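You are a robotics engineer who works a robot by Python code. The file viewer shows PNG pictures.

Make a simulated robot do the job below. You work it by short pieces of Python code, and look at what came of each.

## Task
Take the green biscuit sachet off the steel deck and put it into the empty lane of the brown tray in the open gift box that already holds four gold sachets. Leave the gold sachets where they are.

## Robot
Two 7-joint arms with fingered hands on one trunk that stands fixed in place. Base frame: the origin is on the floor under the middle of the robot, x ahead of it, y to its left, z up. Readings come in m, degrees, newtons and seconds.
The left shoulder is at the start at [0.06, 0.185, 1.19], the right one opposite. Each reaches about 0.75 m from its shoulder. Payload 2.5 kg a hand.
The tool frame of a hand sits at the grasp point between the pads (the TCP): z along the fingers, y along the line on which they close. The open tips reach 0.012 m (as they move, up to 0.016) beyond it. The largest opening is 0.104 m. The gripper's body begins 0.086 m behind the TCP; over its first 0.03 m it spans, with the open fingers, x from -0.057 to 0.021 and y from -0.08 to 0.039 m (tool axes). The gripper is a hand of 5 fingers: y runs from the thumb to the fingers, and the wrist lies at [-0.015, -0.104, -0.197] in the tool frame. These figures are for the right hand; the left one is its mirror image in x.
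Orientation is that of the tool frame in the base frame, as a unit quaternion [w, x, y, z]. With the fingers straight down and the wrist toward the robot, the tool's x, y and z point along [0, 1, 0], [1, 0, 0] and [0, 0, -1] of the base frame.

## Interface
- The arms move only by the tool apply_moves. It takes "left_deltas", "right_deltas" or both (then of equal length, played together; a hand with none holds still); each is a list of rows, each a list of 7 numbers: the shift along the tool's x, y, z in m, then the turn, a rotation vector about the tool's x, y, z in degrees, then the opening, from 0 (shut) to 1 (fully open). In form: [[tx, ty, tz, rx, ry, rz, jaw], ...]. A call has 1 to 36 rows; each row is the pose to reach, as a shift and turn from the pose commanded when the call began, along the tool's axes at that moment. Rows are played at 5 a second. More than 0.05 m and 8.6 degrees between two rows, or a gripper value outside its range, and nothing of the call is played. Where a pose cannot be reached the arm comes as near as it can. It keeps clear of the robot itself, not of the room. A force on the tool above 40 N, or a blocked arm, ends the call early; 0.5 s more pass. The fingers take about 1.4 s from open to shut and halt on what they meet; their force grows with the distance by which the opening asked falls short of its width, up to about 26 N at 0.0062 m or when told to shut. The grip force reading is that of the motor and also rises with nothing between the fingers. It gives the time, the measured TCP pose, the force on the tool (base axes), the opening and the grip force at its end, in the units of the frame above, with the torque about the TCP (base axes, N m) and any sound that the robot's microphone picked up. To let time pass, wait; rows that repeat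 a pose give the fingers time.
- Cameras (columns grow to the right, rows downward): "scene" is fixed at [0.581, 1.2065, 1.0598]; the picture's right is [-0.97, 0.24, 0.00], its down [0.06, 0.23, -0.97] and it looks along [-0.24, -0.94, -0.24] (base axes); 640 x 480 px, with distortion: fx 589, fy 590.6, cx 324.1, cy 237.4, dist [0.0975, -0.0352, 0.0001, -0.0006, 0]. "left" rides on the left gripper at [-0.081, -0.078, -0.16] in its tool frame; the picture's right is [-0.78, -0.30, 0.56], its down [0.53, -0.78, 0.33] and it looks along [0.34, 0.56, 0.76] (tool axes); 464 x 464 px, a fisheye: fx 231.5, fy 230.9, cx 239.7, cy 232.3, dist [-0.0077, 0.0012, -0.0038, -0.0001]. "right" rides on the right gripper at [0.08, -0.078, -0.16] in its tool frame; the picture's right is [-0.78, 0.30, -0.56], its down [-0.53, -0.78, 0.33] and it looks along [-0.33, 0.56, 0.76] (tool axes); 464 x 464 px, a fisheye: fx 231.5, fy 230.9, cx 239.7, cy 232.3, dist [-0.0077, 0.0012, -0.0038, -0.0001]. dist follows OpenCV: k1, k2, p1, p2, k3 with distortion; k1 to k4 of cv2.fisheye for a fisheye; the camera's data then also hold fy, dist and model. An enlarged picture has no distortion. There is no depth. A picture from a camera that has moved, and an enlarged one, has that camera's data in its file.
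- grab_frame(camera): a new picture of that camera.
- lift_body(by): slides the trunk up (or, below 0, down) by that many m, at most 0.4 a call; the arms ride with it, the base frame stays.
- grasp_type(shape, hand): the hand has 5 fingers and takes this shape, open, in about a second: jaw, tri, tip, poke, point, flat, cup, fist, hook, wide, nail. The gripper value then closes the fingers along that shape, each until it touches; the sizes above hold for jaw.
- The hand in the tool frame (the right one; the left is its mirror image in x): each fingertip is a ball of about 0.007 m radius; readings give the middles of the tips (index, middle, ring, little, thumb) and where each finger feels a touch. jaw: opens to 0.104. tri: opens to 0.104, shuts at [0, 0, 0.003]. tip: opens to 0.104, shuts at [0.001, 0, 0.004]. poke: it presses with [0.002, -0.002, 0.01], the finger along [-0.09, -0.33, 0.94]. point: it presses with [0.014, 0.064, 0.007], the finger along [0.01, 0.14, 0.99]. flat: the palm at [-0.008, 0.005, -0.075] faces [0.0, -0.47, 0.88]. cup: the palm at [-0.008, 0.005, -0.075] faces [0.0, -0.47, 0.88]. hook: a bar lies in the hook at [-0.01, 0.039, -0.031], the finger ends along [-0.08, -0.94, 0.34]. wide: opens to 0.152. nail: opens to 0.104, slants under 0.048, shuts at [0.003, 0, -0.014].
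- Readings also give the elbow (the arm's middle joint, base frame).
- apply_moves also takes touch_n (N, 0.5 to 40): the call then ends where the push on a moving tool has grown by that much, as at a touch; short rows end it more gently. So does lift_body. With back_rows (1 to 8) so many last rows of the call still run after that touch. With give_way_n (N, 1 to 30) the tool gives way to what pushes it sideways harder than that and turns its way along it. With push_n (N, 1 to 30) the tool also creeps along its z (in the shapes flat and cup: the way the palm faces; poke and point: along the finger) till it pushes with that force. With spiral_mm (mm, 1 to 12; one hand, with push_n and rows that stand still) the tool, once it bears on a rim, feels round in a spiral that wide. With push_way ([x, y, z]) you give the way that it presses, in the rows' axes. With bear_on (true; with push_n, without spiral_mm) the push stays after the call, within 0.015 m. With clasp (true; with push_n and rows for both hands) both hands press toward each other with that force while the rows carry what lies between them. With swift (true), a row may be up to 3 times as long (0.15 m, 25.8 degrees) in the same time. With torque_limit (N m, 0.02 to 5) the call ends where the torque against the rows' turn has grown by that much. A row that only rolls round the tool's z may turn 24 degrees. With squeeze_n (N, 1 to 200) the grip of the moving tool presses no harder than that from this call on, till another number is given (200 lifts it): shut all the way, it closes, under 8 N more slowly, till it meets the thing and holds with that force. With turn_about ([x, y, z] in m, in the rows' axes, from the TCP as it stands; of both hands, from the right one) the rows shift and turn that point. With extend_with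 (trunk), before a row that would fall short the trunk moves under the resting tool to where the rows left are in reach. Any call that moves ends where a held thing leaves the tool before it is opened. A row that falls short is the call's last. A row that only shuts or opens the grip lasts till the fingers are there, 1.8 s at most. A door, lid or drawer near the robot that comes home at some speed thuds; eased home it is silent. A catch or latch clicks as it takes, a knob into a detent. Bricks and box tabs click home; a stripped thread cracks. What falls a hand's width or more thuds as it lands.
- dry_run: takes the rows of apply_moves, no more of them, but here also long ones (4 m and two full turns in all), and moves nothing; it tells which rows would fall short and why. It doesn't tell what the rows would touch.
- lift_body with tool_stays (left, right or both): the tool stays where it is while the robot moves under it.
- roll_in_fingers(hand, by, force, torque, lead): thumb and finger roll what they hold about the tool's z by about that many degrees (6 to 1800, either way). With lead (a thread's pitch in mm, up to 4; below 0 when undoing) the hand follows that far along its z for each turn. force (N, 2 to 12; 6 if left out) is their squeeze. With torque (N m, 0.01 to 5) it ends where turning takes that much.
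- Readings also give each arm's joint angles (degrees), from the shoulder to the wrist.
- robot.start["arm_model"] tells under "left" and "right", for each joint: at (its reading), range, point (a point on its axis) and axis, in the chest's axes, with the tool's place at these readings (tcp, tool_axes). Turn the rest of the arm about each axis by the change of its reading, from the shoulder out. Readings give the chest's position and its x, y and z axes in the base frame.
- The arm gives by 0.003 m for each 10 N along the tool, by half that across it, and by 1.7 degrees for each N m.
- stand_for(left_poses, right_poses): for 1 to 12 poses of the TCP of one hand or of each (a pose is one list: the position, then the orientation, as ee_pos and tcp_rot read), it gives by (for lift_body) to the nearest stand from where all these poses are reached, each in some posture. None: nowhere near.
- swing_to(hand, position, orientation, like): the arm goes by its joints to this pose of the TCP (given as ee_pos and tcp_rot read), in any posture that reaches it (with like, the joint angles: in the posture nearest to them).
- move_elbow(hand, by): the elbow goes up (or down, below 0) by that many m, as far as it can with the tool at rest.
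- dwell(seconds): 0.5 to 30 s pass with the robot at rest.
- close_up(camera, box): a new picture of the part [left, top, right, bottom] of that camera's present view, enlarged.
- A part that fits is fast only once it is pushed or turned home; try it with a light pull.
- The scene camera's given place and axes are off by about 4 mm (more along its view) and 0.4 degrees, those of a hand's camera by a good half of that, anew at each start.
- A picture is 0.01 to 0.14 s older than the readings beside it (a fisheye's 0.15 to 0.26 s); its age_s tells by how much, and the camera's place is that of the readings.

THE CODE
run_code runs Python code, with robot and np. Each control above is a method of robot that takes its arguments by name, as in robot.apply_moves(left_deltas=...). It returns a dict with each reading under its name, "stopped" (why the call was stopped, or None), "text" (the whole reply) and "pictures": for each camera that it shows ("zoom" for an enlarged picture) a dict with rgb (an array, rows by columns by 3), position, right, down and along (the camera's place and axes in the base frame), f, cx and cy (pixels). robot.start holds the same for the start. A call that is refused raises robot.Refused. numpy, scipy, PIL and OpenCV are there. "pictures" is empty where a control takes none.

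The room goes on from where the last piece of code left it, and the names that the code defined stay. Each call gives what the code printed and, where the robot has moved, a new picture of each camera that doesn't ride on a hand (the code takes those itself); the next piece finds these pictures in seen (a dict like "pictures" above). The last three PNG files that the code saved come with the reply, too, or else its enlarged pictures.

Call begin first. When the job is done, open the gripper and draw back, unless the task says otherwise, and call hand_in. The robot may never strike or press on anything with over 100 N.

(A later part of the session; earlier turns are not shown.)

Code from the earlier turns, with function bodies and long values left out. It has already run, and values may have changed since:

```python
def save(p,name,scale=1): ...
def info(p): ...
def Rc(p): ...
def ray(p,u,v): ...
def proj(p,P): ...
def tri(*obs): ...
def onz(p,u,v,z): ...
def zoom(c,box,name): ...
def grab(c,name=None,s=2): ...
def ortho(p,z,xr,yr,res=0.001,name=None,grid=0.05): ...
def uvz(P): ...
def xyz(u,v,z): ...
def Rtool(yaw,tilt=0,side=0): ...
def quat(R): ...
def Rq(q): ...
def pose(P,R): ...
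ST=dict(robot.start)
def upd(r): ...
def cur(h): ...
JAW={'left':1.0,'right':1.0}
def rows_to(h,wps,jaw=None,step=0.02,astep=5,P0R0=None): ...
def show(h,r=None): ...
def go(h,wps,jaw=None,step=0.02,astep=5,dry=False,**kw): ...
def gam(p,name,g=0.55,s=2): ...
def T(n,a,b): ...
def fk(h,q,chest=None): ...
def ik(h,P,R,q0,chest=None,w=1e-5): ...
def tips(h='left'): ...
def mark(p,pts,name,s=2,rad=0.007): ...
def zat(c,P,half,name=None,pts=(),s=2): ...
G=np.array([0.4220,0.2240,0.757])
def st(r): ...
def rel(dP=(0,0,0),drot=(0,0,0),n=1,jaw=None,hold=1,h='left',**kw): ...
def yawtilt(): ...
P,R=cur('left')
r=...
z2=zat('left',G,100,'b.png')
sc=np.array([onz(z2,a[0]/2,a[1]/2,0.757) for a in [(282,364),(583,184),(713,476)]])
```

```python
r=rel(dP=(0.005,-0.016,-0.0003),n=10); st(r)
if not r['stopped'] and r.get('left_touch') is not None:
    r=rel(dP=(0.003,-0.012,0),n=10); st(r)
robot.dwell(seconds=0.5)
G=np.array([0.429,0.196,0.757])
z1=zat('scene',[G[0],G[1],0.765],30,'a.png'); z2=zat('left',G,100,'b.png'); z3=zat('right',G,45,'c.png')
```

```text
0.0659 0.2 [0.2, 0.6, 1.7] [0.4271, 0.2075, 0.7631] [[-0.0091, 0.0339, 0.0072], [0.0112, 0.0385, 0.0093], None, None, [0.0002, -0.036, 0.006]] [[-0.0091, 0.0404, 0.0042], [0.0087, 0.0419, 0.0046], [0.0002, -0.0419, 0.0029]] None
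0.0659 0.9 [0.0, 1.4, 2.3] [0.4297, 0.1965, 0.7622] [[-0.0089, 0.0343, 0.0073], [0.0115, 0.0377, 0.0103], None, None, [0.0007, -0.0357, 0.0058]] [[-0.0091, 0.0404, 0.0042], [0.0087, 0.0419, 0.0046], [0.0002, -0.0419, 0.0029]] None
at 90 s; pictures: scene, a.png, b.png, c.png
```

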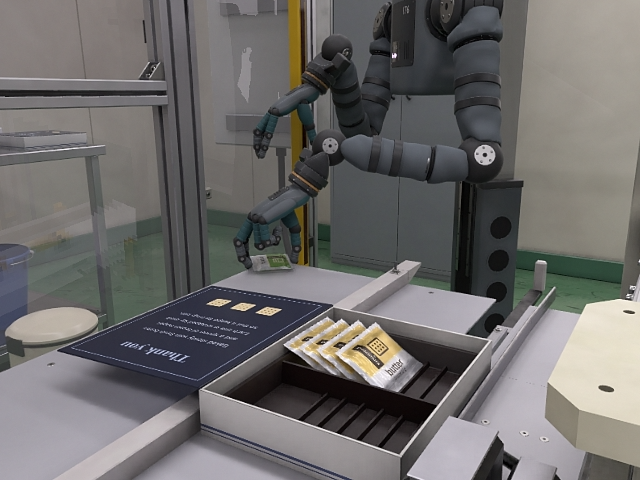

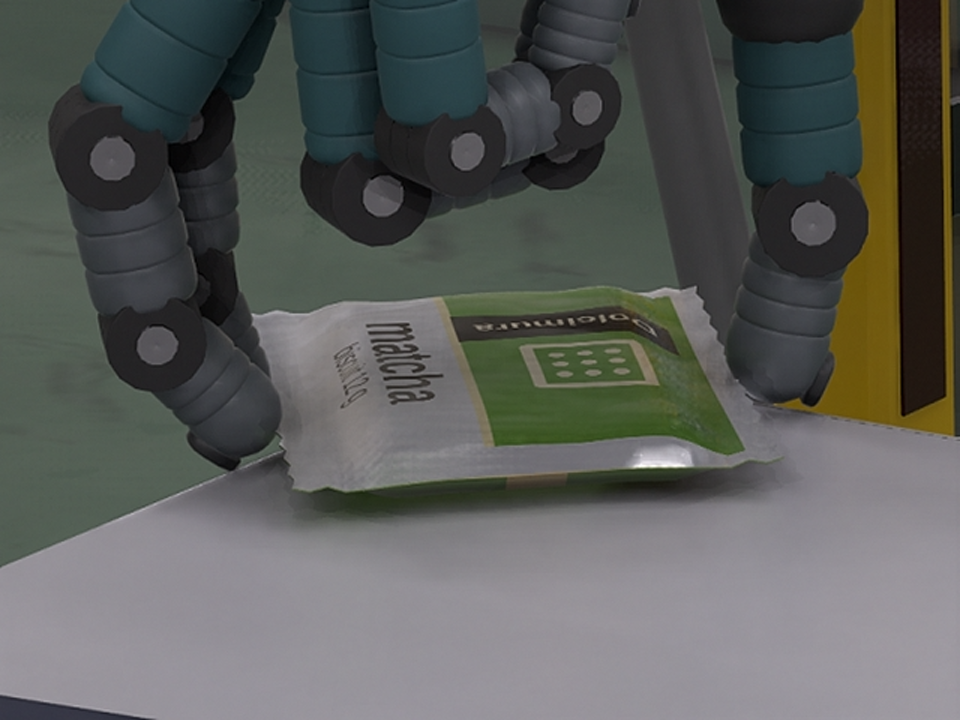

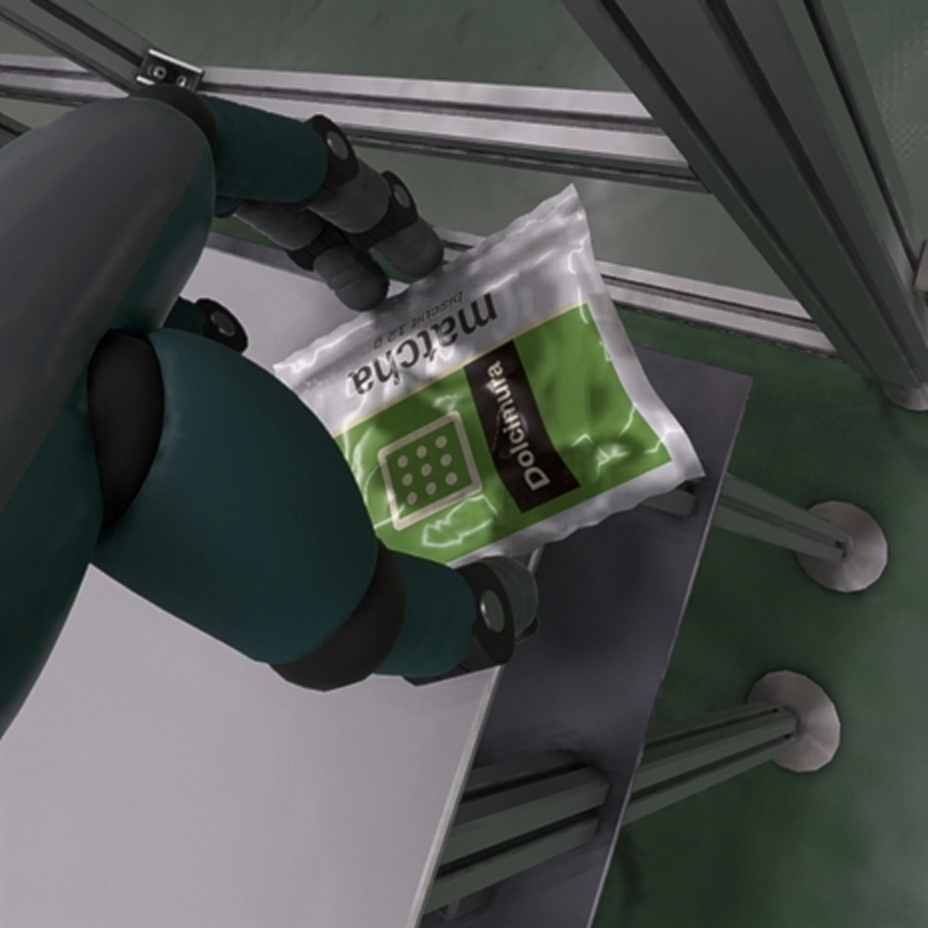

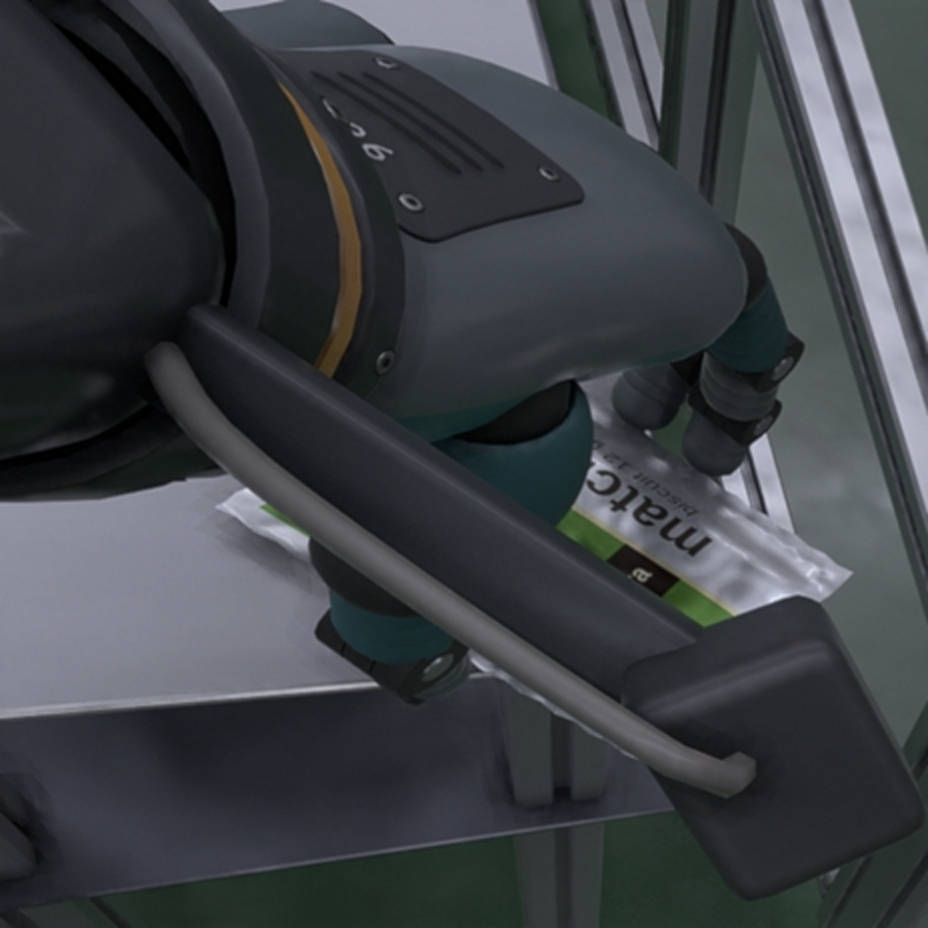

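```python
rows=[[0,0,0,0,0,0,float(j)] for j in (0.70,0.72,0.75,0.78,0.82,0.82)]
r=upd(robot.apply_moves(left_deltas=rows)); JAW['left']=0.82; st(r)
robot.dwell(seconds=1.0)
z1=zat('scene',[G[0],G[1],0.765],30,'a.png'); z2=zat('left',G,100,'b.png')
```

```text
0.0828 0.1 [0.4, -0.2, -0.2] [0.4294, 0.1962, 0.7613] None [[-0.0087, 0.0506, 0.0049], [0.0086, 0.0499, 0.0043], [-0.0003, -0.0497, 0.0028]] None
at 94 s; pictures: scene, a.png, b.png
```

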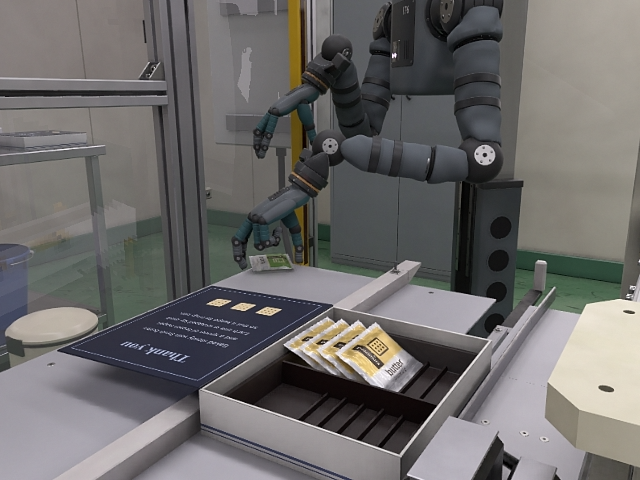

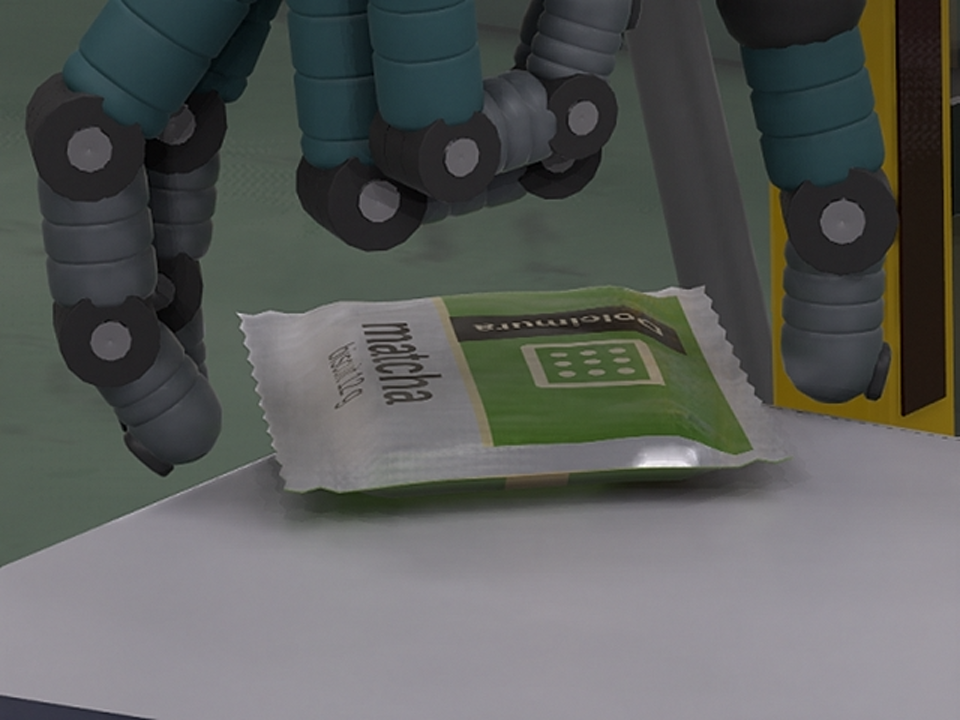

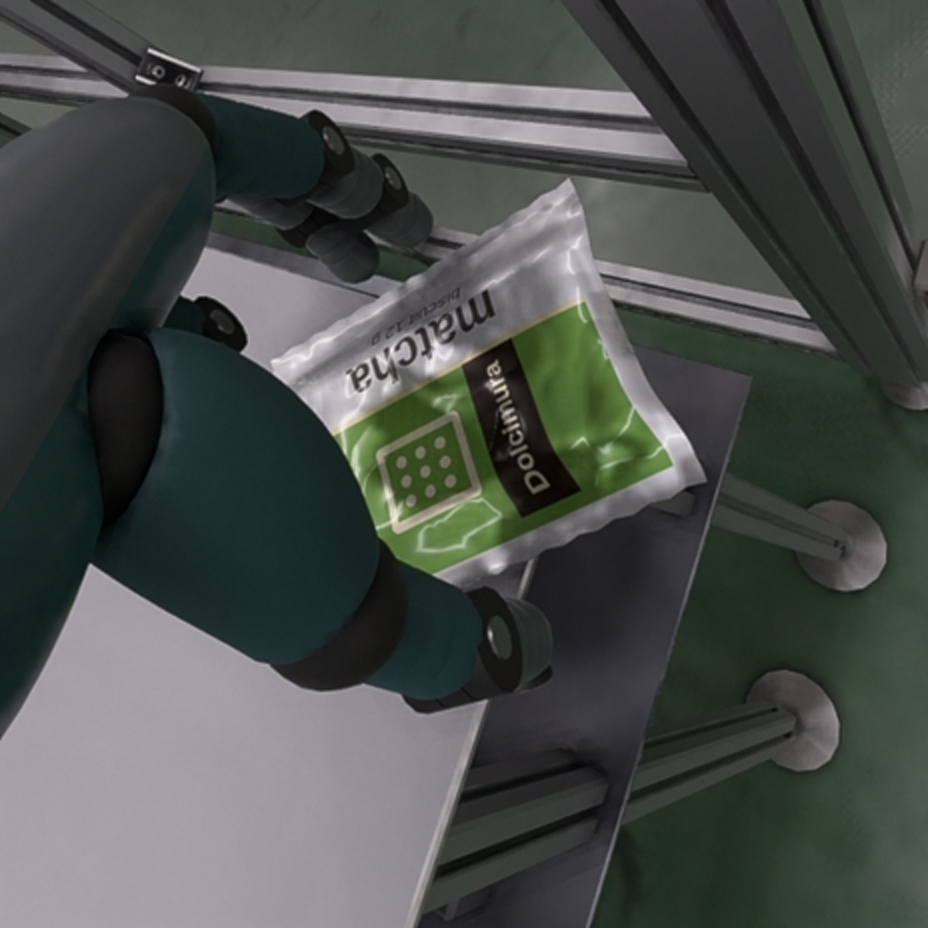

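```python
P,R=cur('left')
r=rel(dP=(-0.0005,-0.0115,0),drot=(0,0,-2),n=5); st(r)
P,R=cur('left')
r=rel(dP=(0,0,-0.006),drot=-R[:,0]*2.4,n=8,touch_n=2.0); st(r); print(yawtilt()); print(tips().round(4))
robot.dwell(seconds=0.5)
z1=zat('scene',[G[0],G[1],0.765],30,'a.png'); z2=zat('left',G,100,'b.png')
```

```text
0.0828 0.0 [1.2, -0.5, -0.4] [0.4285, 0.1852, 0.7621] None [[-0.0087, 0.0506, 0.0049], [0.0086, 0.0499, 0.0043], [-0.0003, -0.0497, 0.0028]] None
0.0828 0.2 [-0.3, 0.5, 0.3] [0.4281, 0.1835, 0.7564] None [[-0.0087, 0.0506, 0.0049], [0.0086, 0.0499, 0.0043], [-0.0003, -0.0497, 0.0028]] None
[-2.   2.9 -0.1]
[[0.4785 0.173  0.7541]
 [0.4784 0.1903 0.7546]
 [0.4188 0.2092 0.8123]
 [0.4173 0.2199 0.8181]
 [0.3786 0.1849 0.7511]]
at 98 s; pictures: scene, a.png, b.png
```

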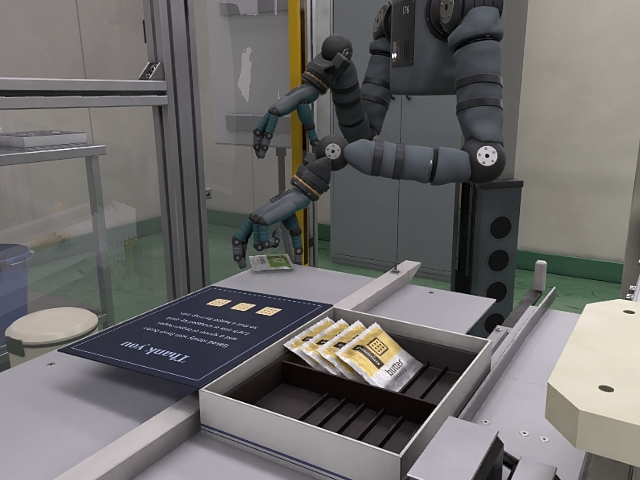

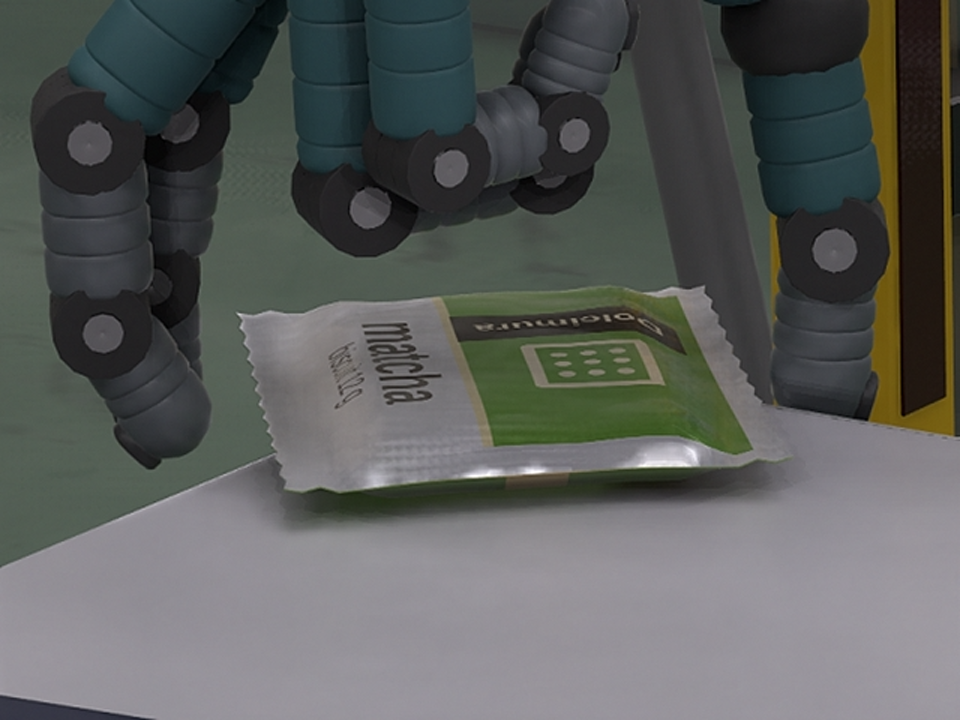

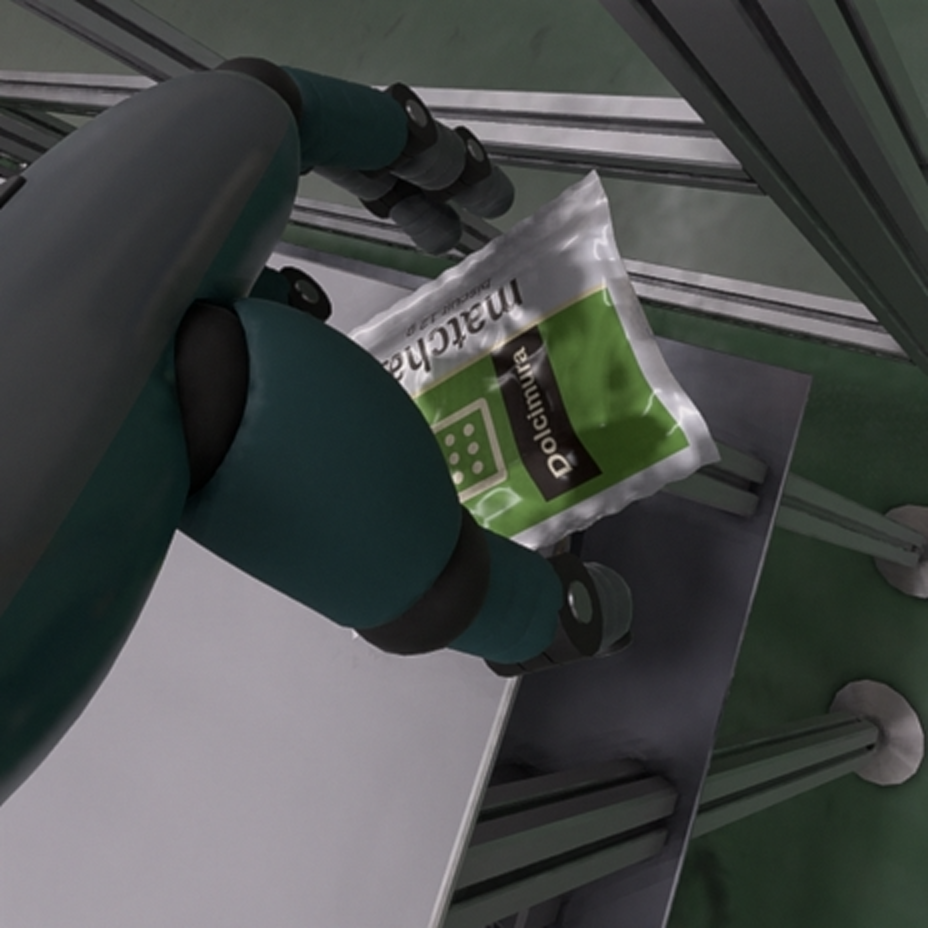

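```python
r=rel(dP=(0,0,-0.0015),n=3,touch_n=2.0); st(r)
for j in (0.75,0.70,0.665):
    r=rel(jaw=j,squeeze_n=3); st(r)
robot.dwell(seconds=0.5)
z1=zat('scene',[G[0],G[1],0.765],30,'a.png'); z2=zat('left',G,100,'b.png')
```

```text
0.0828 0.1 [-0.2, -0.6, -0.3] [0.4283, 0.1841, 0.7539] None [[-0.0087, 0.0506, 0.0049], [0.0086, 0.0499, 0.0043], [-0.0003, -0.0497, 0.0028]] None
0.0787 0.0 [-0.2, -0.7, 0.4] [0.4282, 0.1842, 0.7539] None [[-0.0096, 0.0452, 0.004], [0.0091, 0.0472, 0.0044], [-0.0001, -0.0472, 0.002]] None
0.073 0.0 [0.0, -0.4, -0.1] [0.4282, 0.1842, 0.7539] None [[-0.0096, 0.0425, 0.0045], [0.0093, 0.0434, 0.0039], [-0.0001, -0.0434, 0.0033]] None
0.0676 1.8 [-0.3, -0.6, 0.1] [0.4281, 0.1841, 0.7538] [[-0.0094, 0.0373, 0.0008], [0.0093, 0.0361, -0.0019], None, None, [0.0012, -0.0358, -0.0034]] [[-0.008, 0.0426, 0.0039], [0.0095, 0.0412, 0.0042], [-0.0003, -0.0405, 0.0028]] None
at 102 s; pictures: scene, a.png, b.png
```

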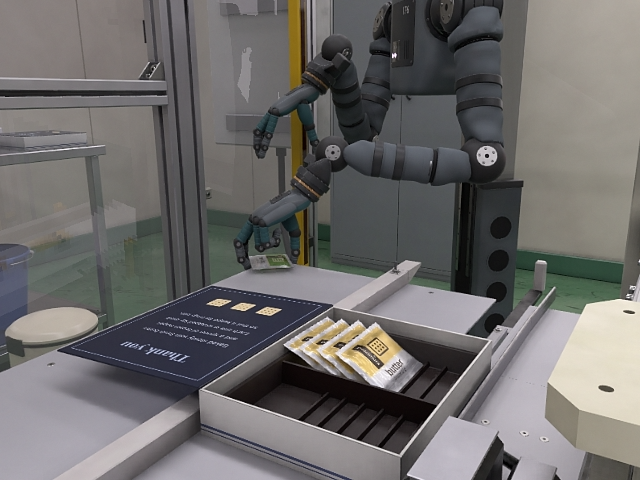

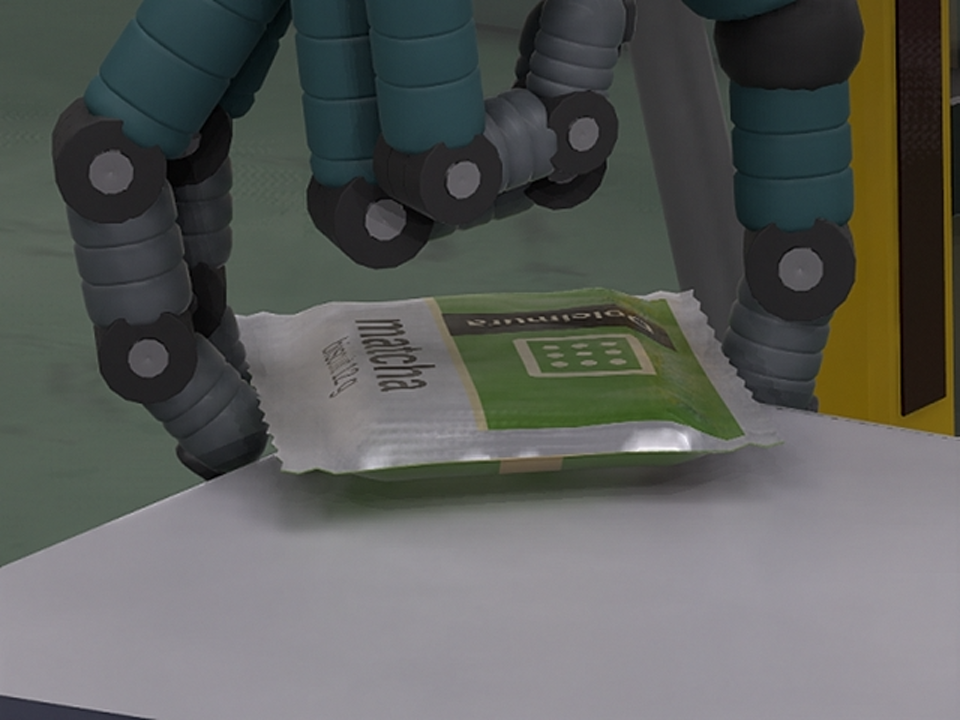

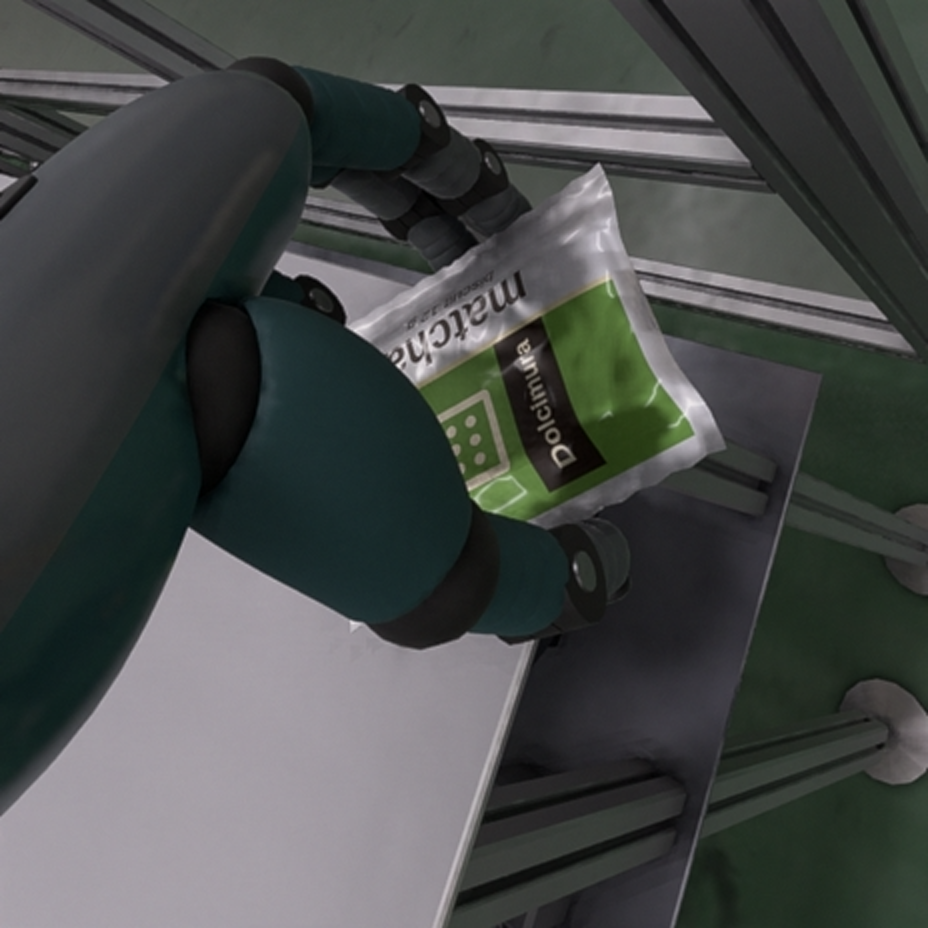

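```python
r=rel(jaw=0.63,squeeze_n=3); st(r)
r=rel(dP=(0,0,0.016),n=8); st(r)
if not r['stopped']:
    r=rel(dP=(-0.005,0.06,0.004),n=10); st(r)
r=upd(robot.dwell(seconds=1.0)); st(r)
P,R=cur('left')
z1=zat('scene',P,32,'a.png'); z2=zat('left',P,100,'b.png')
```

```text
0.064 1.2 [-0.4, -0.3, -0.6] [0.428, 0.184, 0.7538] [[-0.0093, 0.0362, -0.0009], [0.0088, 0.035, -0.0017], None, None, [0.0026, -0.0358, -0.0008]] [[-0.0095, 0.0394, 0.0043], [0.009, 0.0397, 0.0049], [0.0, -0.0402, 0.0026]] None
0.0636 0.3 [0.2, 0.0, -0.8] [0.4281, 0.185, 0.7706] None [[-0.0095, 0.0394, 0.0043], [0.009, 0.0397, 0.0049], [0.0001, -0.0399, 0.0029]] None
0.0636 0.6 [0.0, 0.0, -0.5] [0.4234, 0.245, 0.7747] None [[-0.0095, 0.0394, 0.0043], [0.009, 0.0397, 0.0049], [0.0001, -0.0399, 0.0029]] None
0.0636 0.5 [0.4, -0.2, -0.2] [0.4234, 0.2445, 0.7746] None [[-0.0095, 0.0394, 0.0043], [0.009, 0.0397, 0.0049], [0.0001, -0.0399, 0.0029]] None
at 109 s; pictures: scene, a.png, b.png
```

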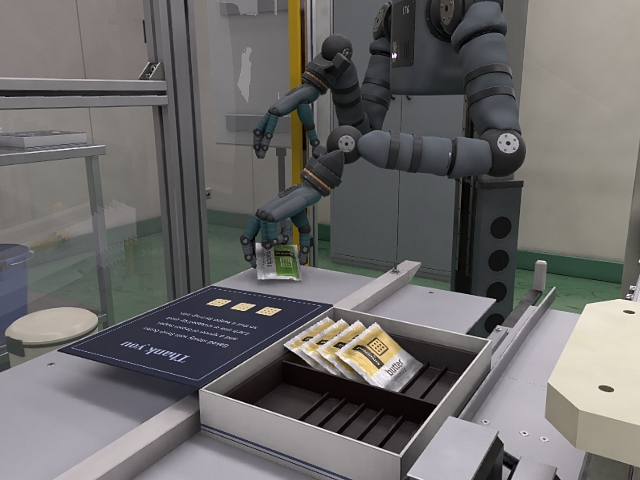

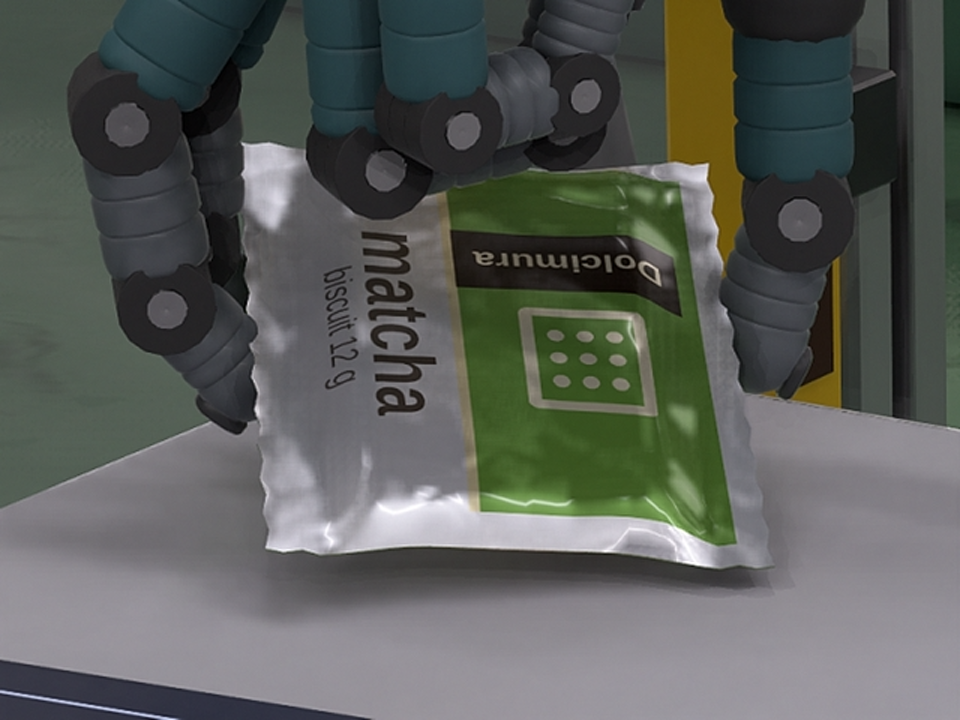

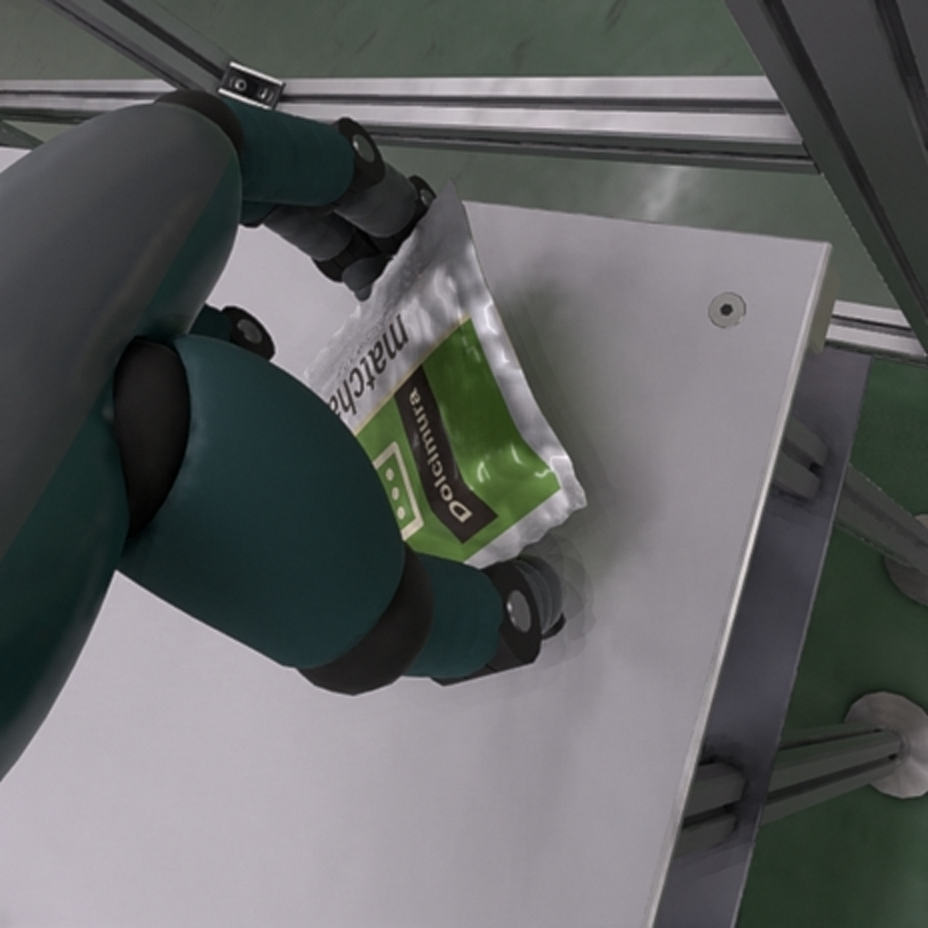

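```python
r=rel(dP=(0,0,-0.008),n=6); st(r)
for j in (0.595,0.56):
    r=rel(jaw=j,squeeze_n=3,hold=2); st(r)
r=upd(robot.dwell(seconds=1.0)); st(r)
P,R=cur('left')
z1=zat('scene',P,32,'a.png'); z2=zat('left',P,100,'b.png'); z3=zat('right',P,45,'c.png')
```

```text
0.0636 0.6 [0.1, -0.7, -0.5] [0.424, 0.2457, 0.7662] None [[-0.0095, 0.0394, 0.0043], [0.009, 0.0397, 0.0049], [0.0001, -0.0399, 0.0029]] None
0.0598 0.8 [-0.3, -0.9, -0.8] [0.424, 0.2458, 0.7662] [[-0.01, 0.038, -0.0129], None, None, None, [0.0003, -0.0341, -0.0051]] [[-0.0095, 0.0378, 0.0046], [0.0093, 0.0366, 0.0042], [0.0, -0.039, 0.0032]] None
0.0575 1.6 [-0.3, 0.5, 0.4] [0.424, 0.2458, 0.7662] [[-0.0091, 0.0366, -0.0137], None, None, None, [0.0002, -0.0331, -0.0059]] [[-0.0092, 0.0372, 0.0046], [0.0091, 0.0357, 0.0044], [0.0002, -0.0373, 0.0022]] None
0.0584 1.4 [0.1, -0.1, -0.4] [0.424, 0.2458, 0.7662] [[-0.0103, 0.0362, -0.0135], None, None, None, [0.0, -0.0332, -0.0056]] [[-0.0092, 0.0372, 0.0046], [0.0088, 0.0363, 0.0046], [0.0002, -0.0373, 0.0022]] None
at 113 s; pictures: scene, a.png, b.png, c.png
```

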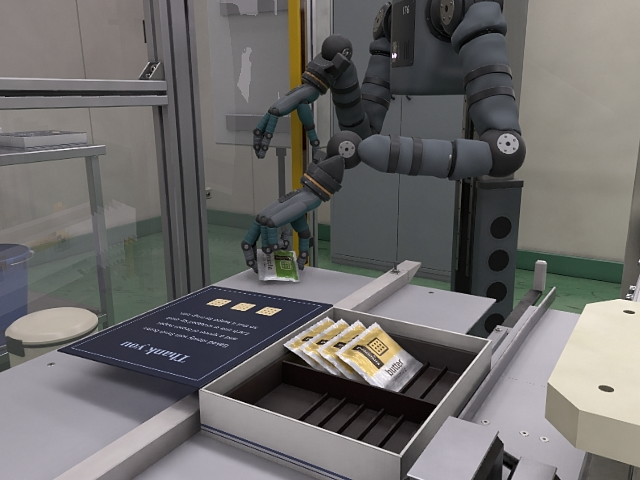

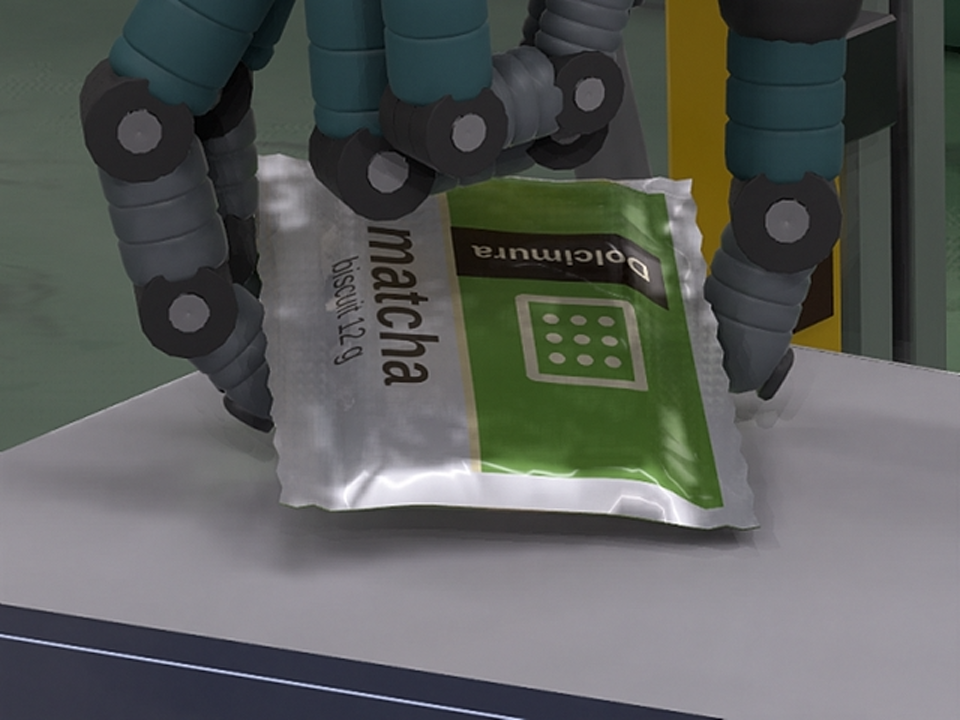

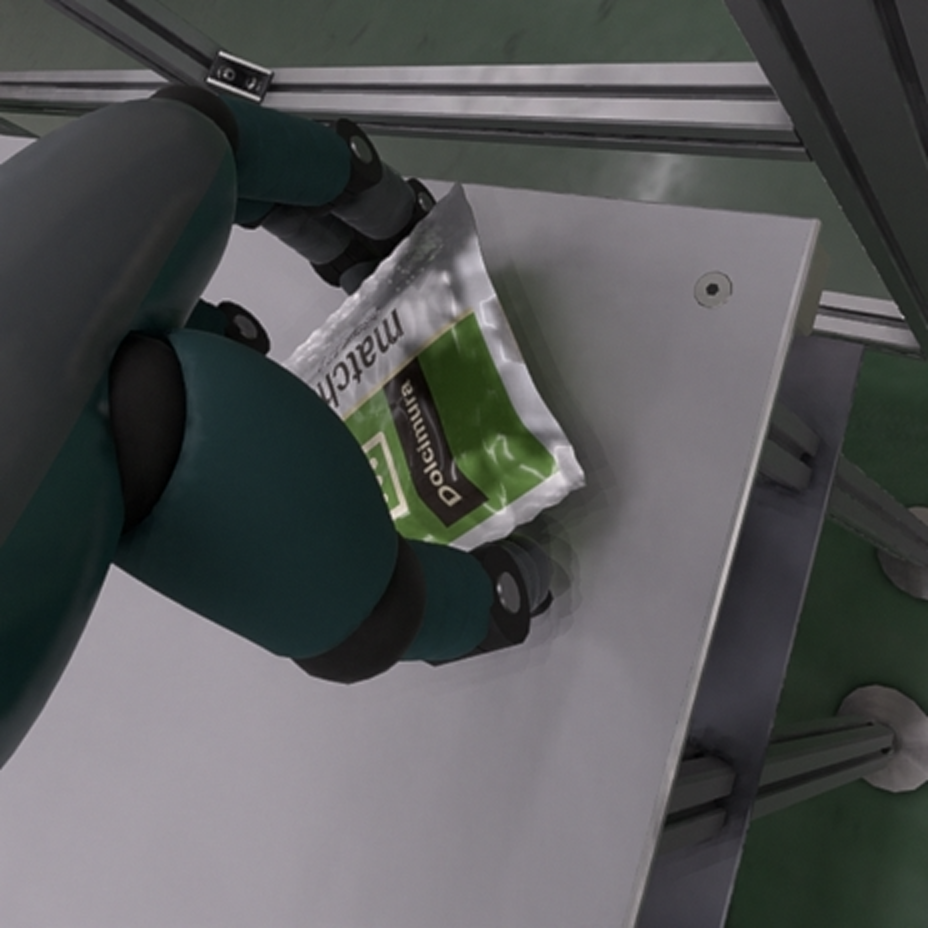

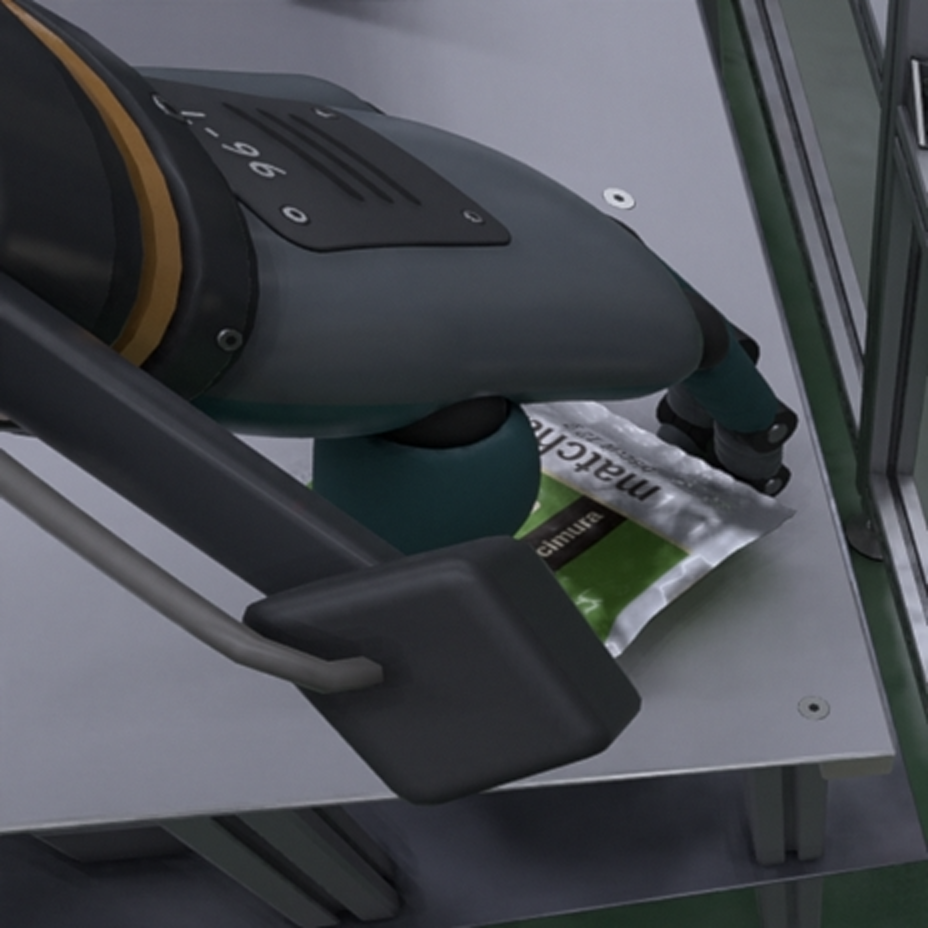

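```python
r=rel(jaw=0.52,squeeze_n=3,hold=2); st(r)
r=rel(dP=(0,0,0.022),n=10); st(r)
r=upd(robot.dwell(seconds=1.5)); st(r)
P,R=cur('left')
z1=zat('scene',P,32,'a.png'); z2=zat('left',P,100,'b.png'); z3=zat('right',P,45,'c.png')
```

```text
0.0562 2.8 [-1.4, 0.2, -0.1] [0.424, 0.2458, 0.7662] [[-0.0089, 0.0362, -0.0132], None, None, None, [-0.0003, -0.032, -0.0058]] [[-0.0092, 0.0372, 0.0046], [0.0088, 0.0339, 0.0047], [0.0, -0.0355, 0.003]] None
0.0544 2.8 [0.3, 0.4, -0.2] [0.4241, 0.246, 0.7877] [[-0.0094, 0.036, -0.0134], None, None, None, [0.0008, -0.0308, -0.0054]] [[-0.0087, 0.0353, 0.0041], [0.0085, 0.0327, 0.004], [0.0009, -0.0349, 0.0028]] None
0.0544 2.0 [0.1, -0.1, -0.4] [0.4241, 0.246, 0.7875] [[-0.01, 0.0365, -0.0138], None, None, None, [-0.0002, -0.0306, -0.0053]] [[-0.0087, 0.0353, 0.0041], [0.0085, 0.0327, 0.004], [0.0004, -0.0347, 0.0028]] None
at 118 s; pictures: scene, a.png, b.png, c.png
```

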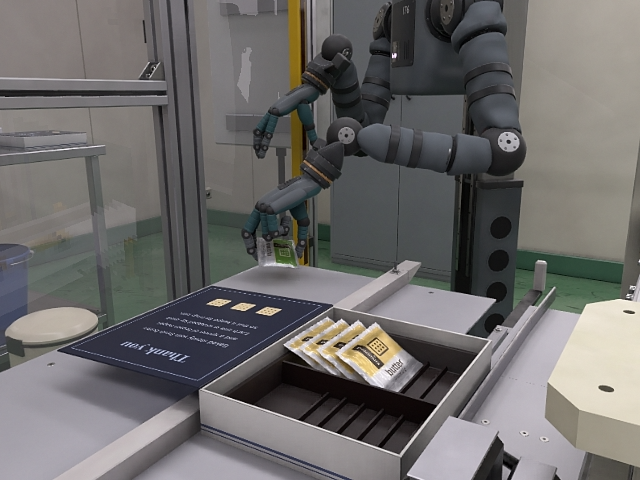

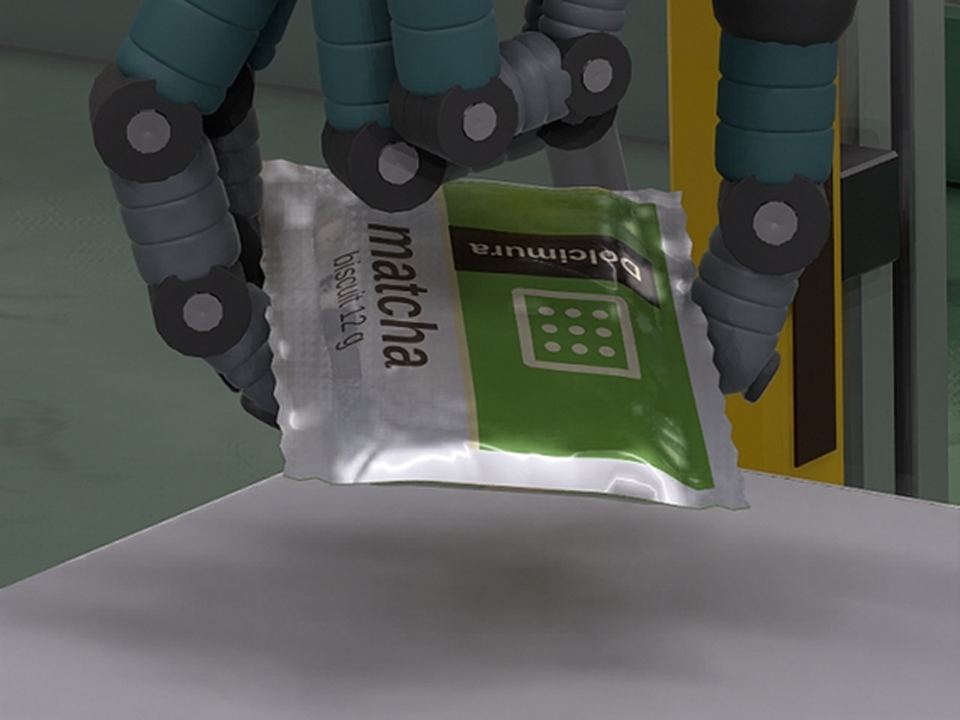

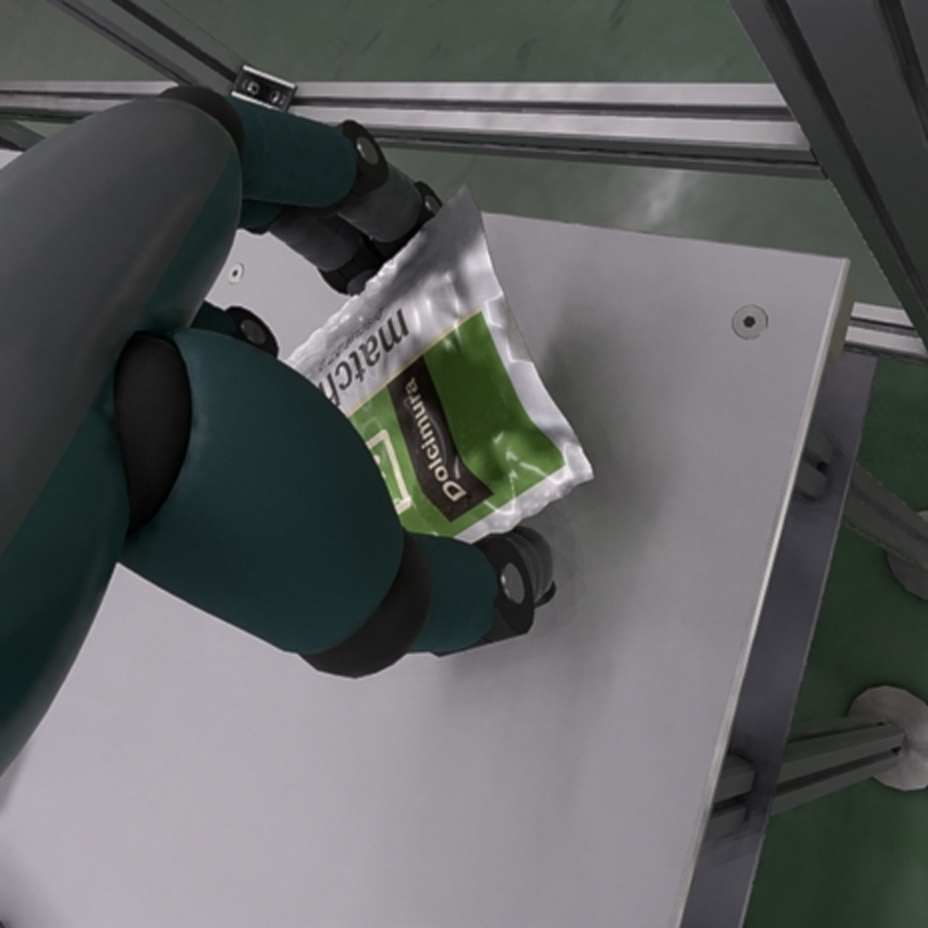

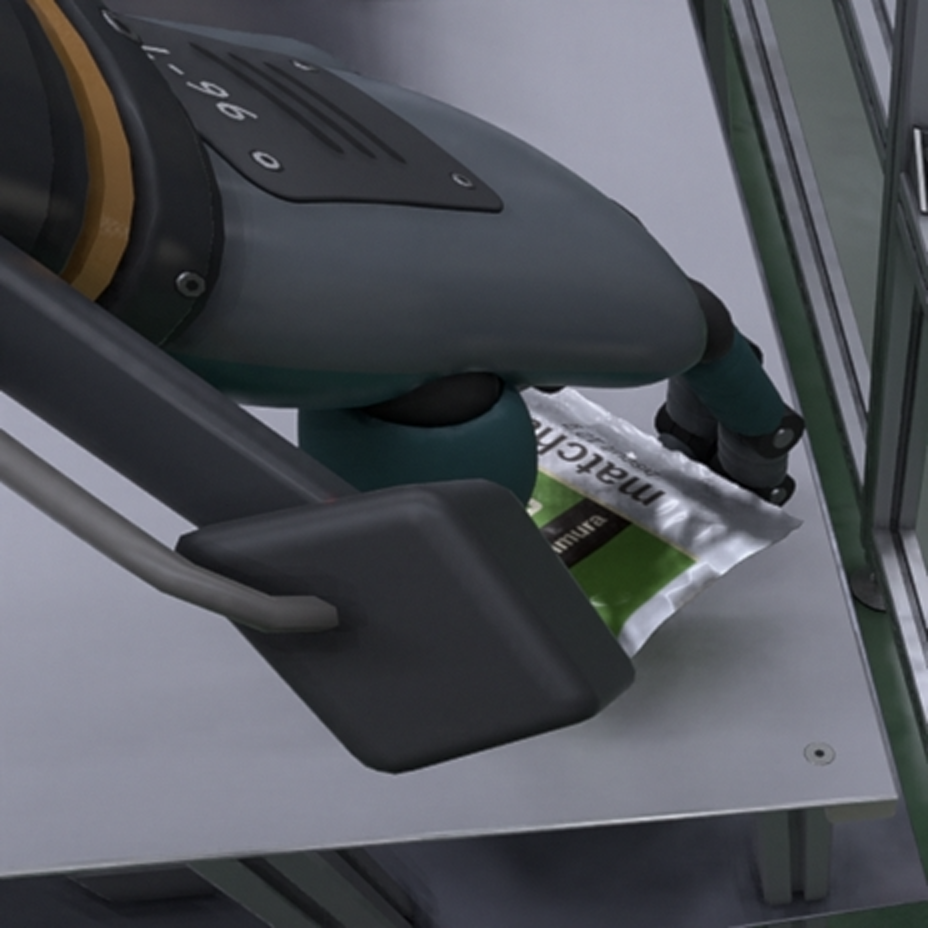

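```python
def fixS(p): q=dict(p); q['position']=list(np.array(p['position'])+[0.002,0,-0.0045]); return q
z1f=fixS(z1)
P,R=cur('left')
wd=tri((z2,466/2,186/2),(z1f,265/1.5,162/1.5)); gd=tri((z2,593/2,477/2),(z1f,681/1.5,191/1.5)); print(wd,gd)
wd=wd[0];gd=gd[0]
def onsphere(p,u,v,C,r):
    o,d=ray(p,u,v); b=(C-o)@d; disc=r*r-np.sum((C-o)**2)+b*b; return o+d*(b-np.sqrt(disc))
wi=onsphere(z1f,284/1.5,476/1.5,wd,0.094); gi=onsphere(z1f,750/1.5,508/1.5,gd,0.094)
SC=np.array([R.T@(c-P) for c in (wd,wi,gi,gd)]); print(SC.round(4)); print(np.linalg.norm(wi-gi),np.linalg.norm(wd-gd))
cS=SC.mean(0); eL=SC[1]+SC[2]-SC[0]-SC[3]; eL/=np.linalg.norm(eL); eS=SC[0]+SC[1]-SC[2]-SC[3]; eS/=np.linalg.norm(eS); print(cS,eL,eS)
print(ST['left_joint angles'],ST['left_elbow'])
```

```text
(array([0.4558, 0.2159, 0.8096]), [0.0008, 0.0008]) (array([0.3901, 0.2191, 0.8012]), [0.0001, 0.0001])
[[-0.0291  0.0338 -0.0204]
 [ 0.0616  0.0391  0.0039]
 [ 0.0626 -0.0284  0.0094]
 [-0.0281 -0.0324 -0.0152]]
0.06772173527570303 0.06631206526718947
[ 0.01673926  0.00301294 -0.00556712] [0.96433781 0.0491641  0.2600682 ] [-0.01471551  0.99678307 -0.07878425]
[-4.8, 29.7, -5.3, 109.9, 20.4, -61.0, 14.0] [0.0648, 0.3162, 0.9538]
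at 118 s; pictures: none, as the robot has not moved
```

```python
wps=[([0.424,0.27,0.83],Rtool(0,3)),([0.43,0.42,0.85],Rtool(22,6,3))]
go('left',wps,step=0.012,astep=2.5,dry=True)
r=go('left',wps,step=0.012,astep=2.5); st(r)
if not r['stopped']:
    wps=[([0.44,0.58,0.855],Rtool(46,12,6))]
    r=go('left',wps,step=0.012,astep=2.5); st(r)
robot.dwell(seconds=0.5)
P,R=cur('left')
z1=zat('scene',P,60,'a.png'); L3=grab('left','b.png')
```

```text
18 every row is in reach
left fingertips at the last pose, as now bent (base frame): [[0.467, 0.424, 0.851], [0.458, 0.439, 0.852], [0.411, 0.434, 0.912], [0.404, 0.443, 0.917], [0.398, 0.406, 0.845]]
left pos [0.4308, 0.4188, 0.8513] uvz [ 0.6008 -0.0085  0.8513] rot [0.007, 0.556, 0.829, 0.06] F [0.0, -0.3, 0.2] gap 0.0544 grip 2.0 q [-4.8, 38.2, 14.6, 106.0, 22.0, -67.0, 21.0] elbow [0.0616, 0.3585, 0.9814] stopped None
0.0544 2.0 [0.0, -0.3, 0.2] [0.4308, 0.4188, 0.8513] [[-0.0095, 0.0359, -0.0134], None, None, None, [0.0, -0.0306, -0.0048]] [[-0.0087, 0.0353, 0.0041], [0.0085, 0.0327, 0.004], [0.0004, -0.0347, 0.0028]] None
left pos [0.4406, 0.5796, 0.8543] uvz [0.7214 0.0983 0.8543] rot [-0.011, 0.37, 0.922, 0.117] F [-0.1, -0.6, 0.0] gap 0.0544 grip 1.3 q [9.0, 40.9, 18.0, 78.4, 8.2, -58.6, 27.8] elbow [0.1091, 0.3658, 0.9954] stopped None
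0.0544 1.3 [-0.1, -0.6, 0.0] [0.4406, 0.5796, 0.8543] [[-0.0101, 0.0362, -0.0125], None, None, None, [0.0008, -0.0314, -0.0054]] [[-0.0093, 0.0348, 0.0042], [0.0091, 0.0338, 0.0038], [0.0004, -0.0347, 0.0028]] None
at 126 s; pictures: scene, a.png, b.png
```

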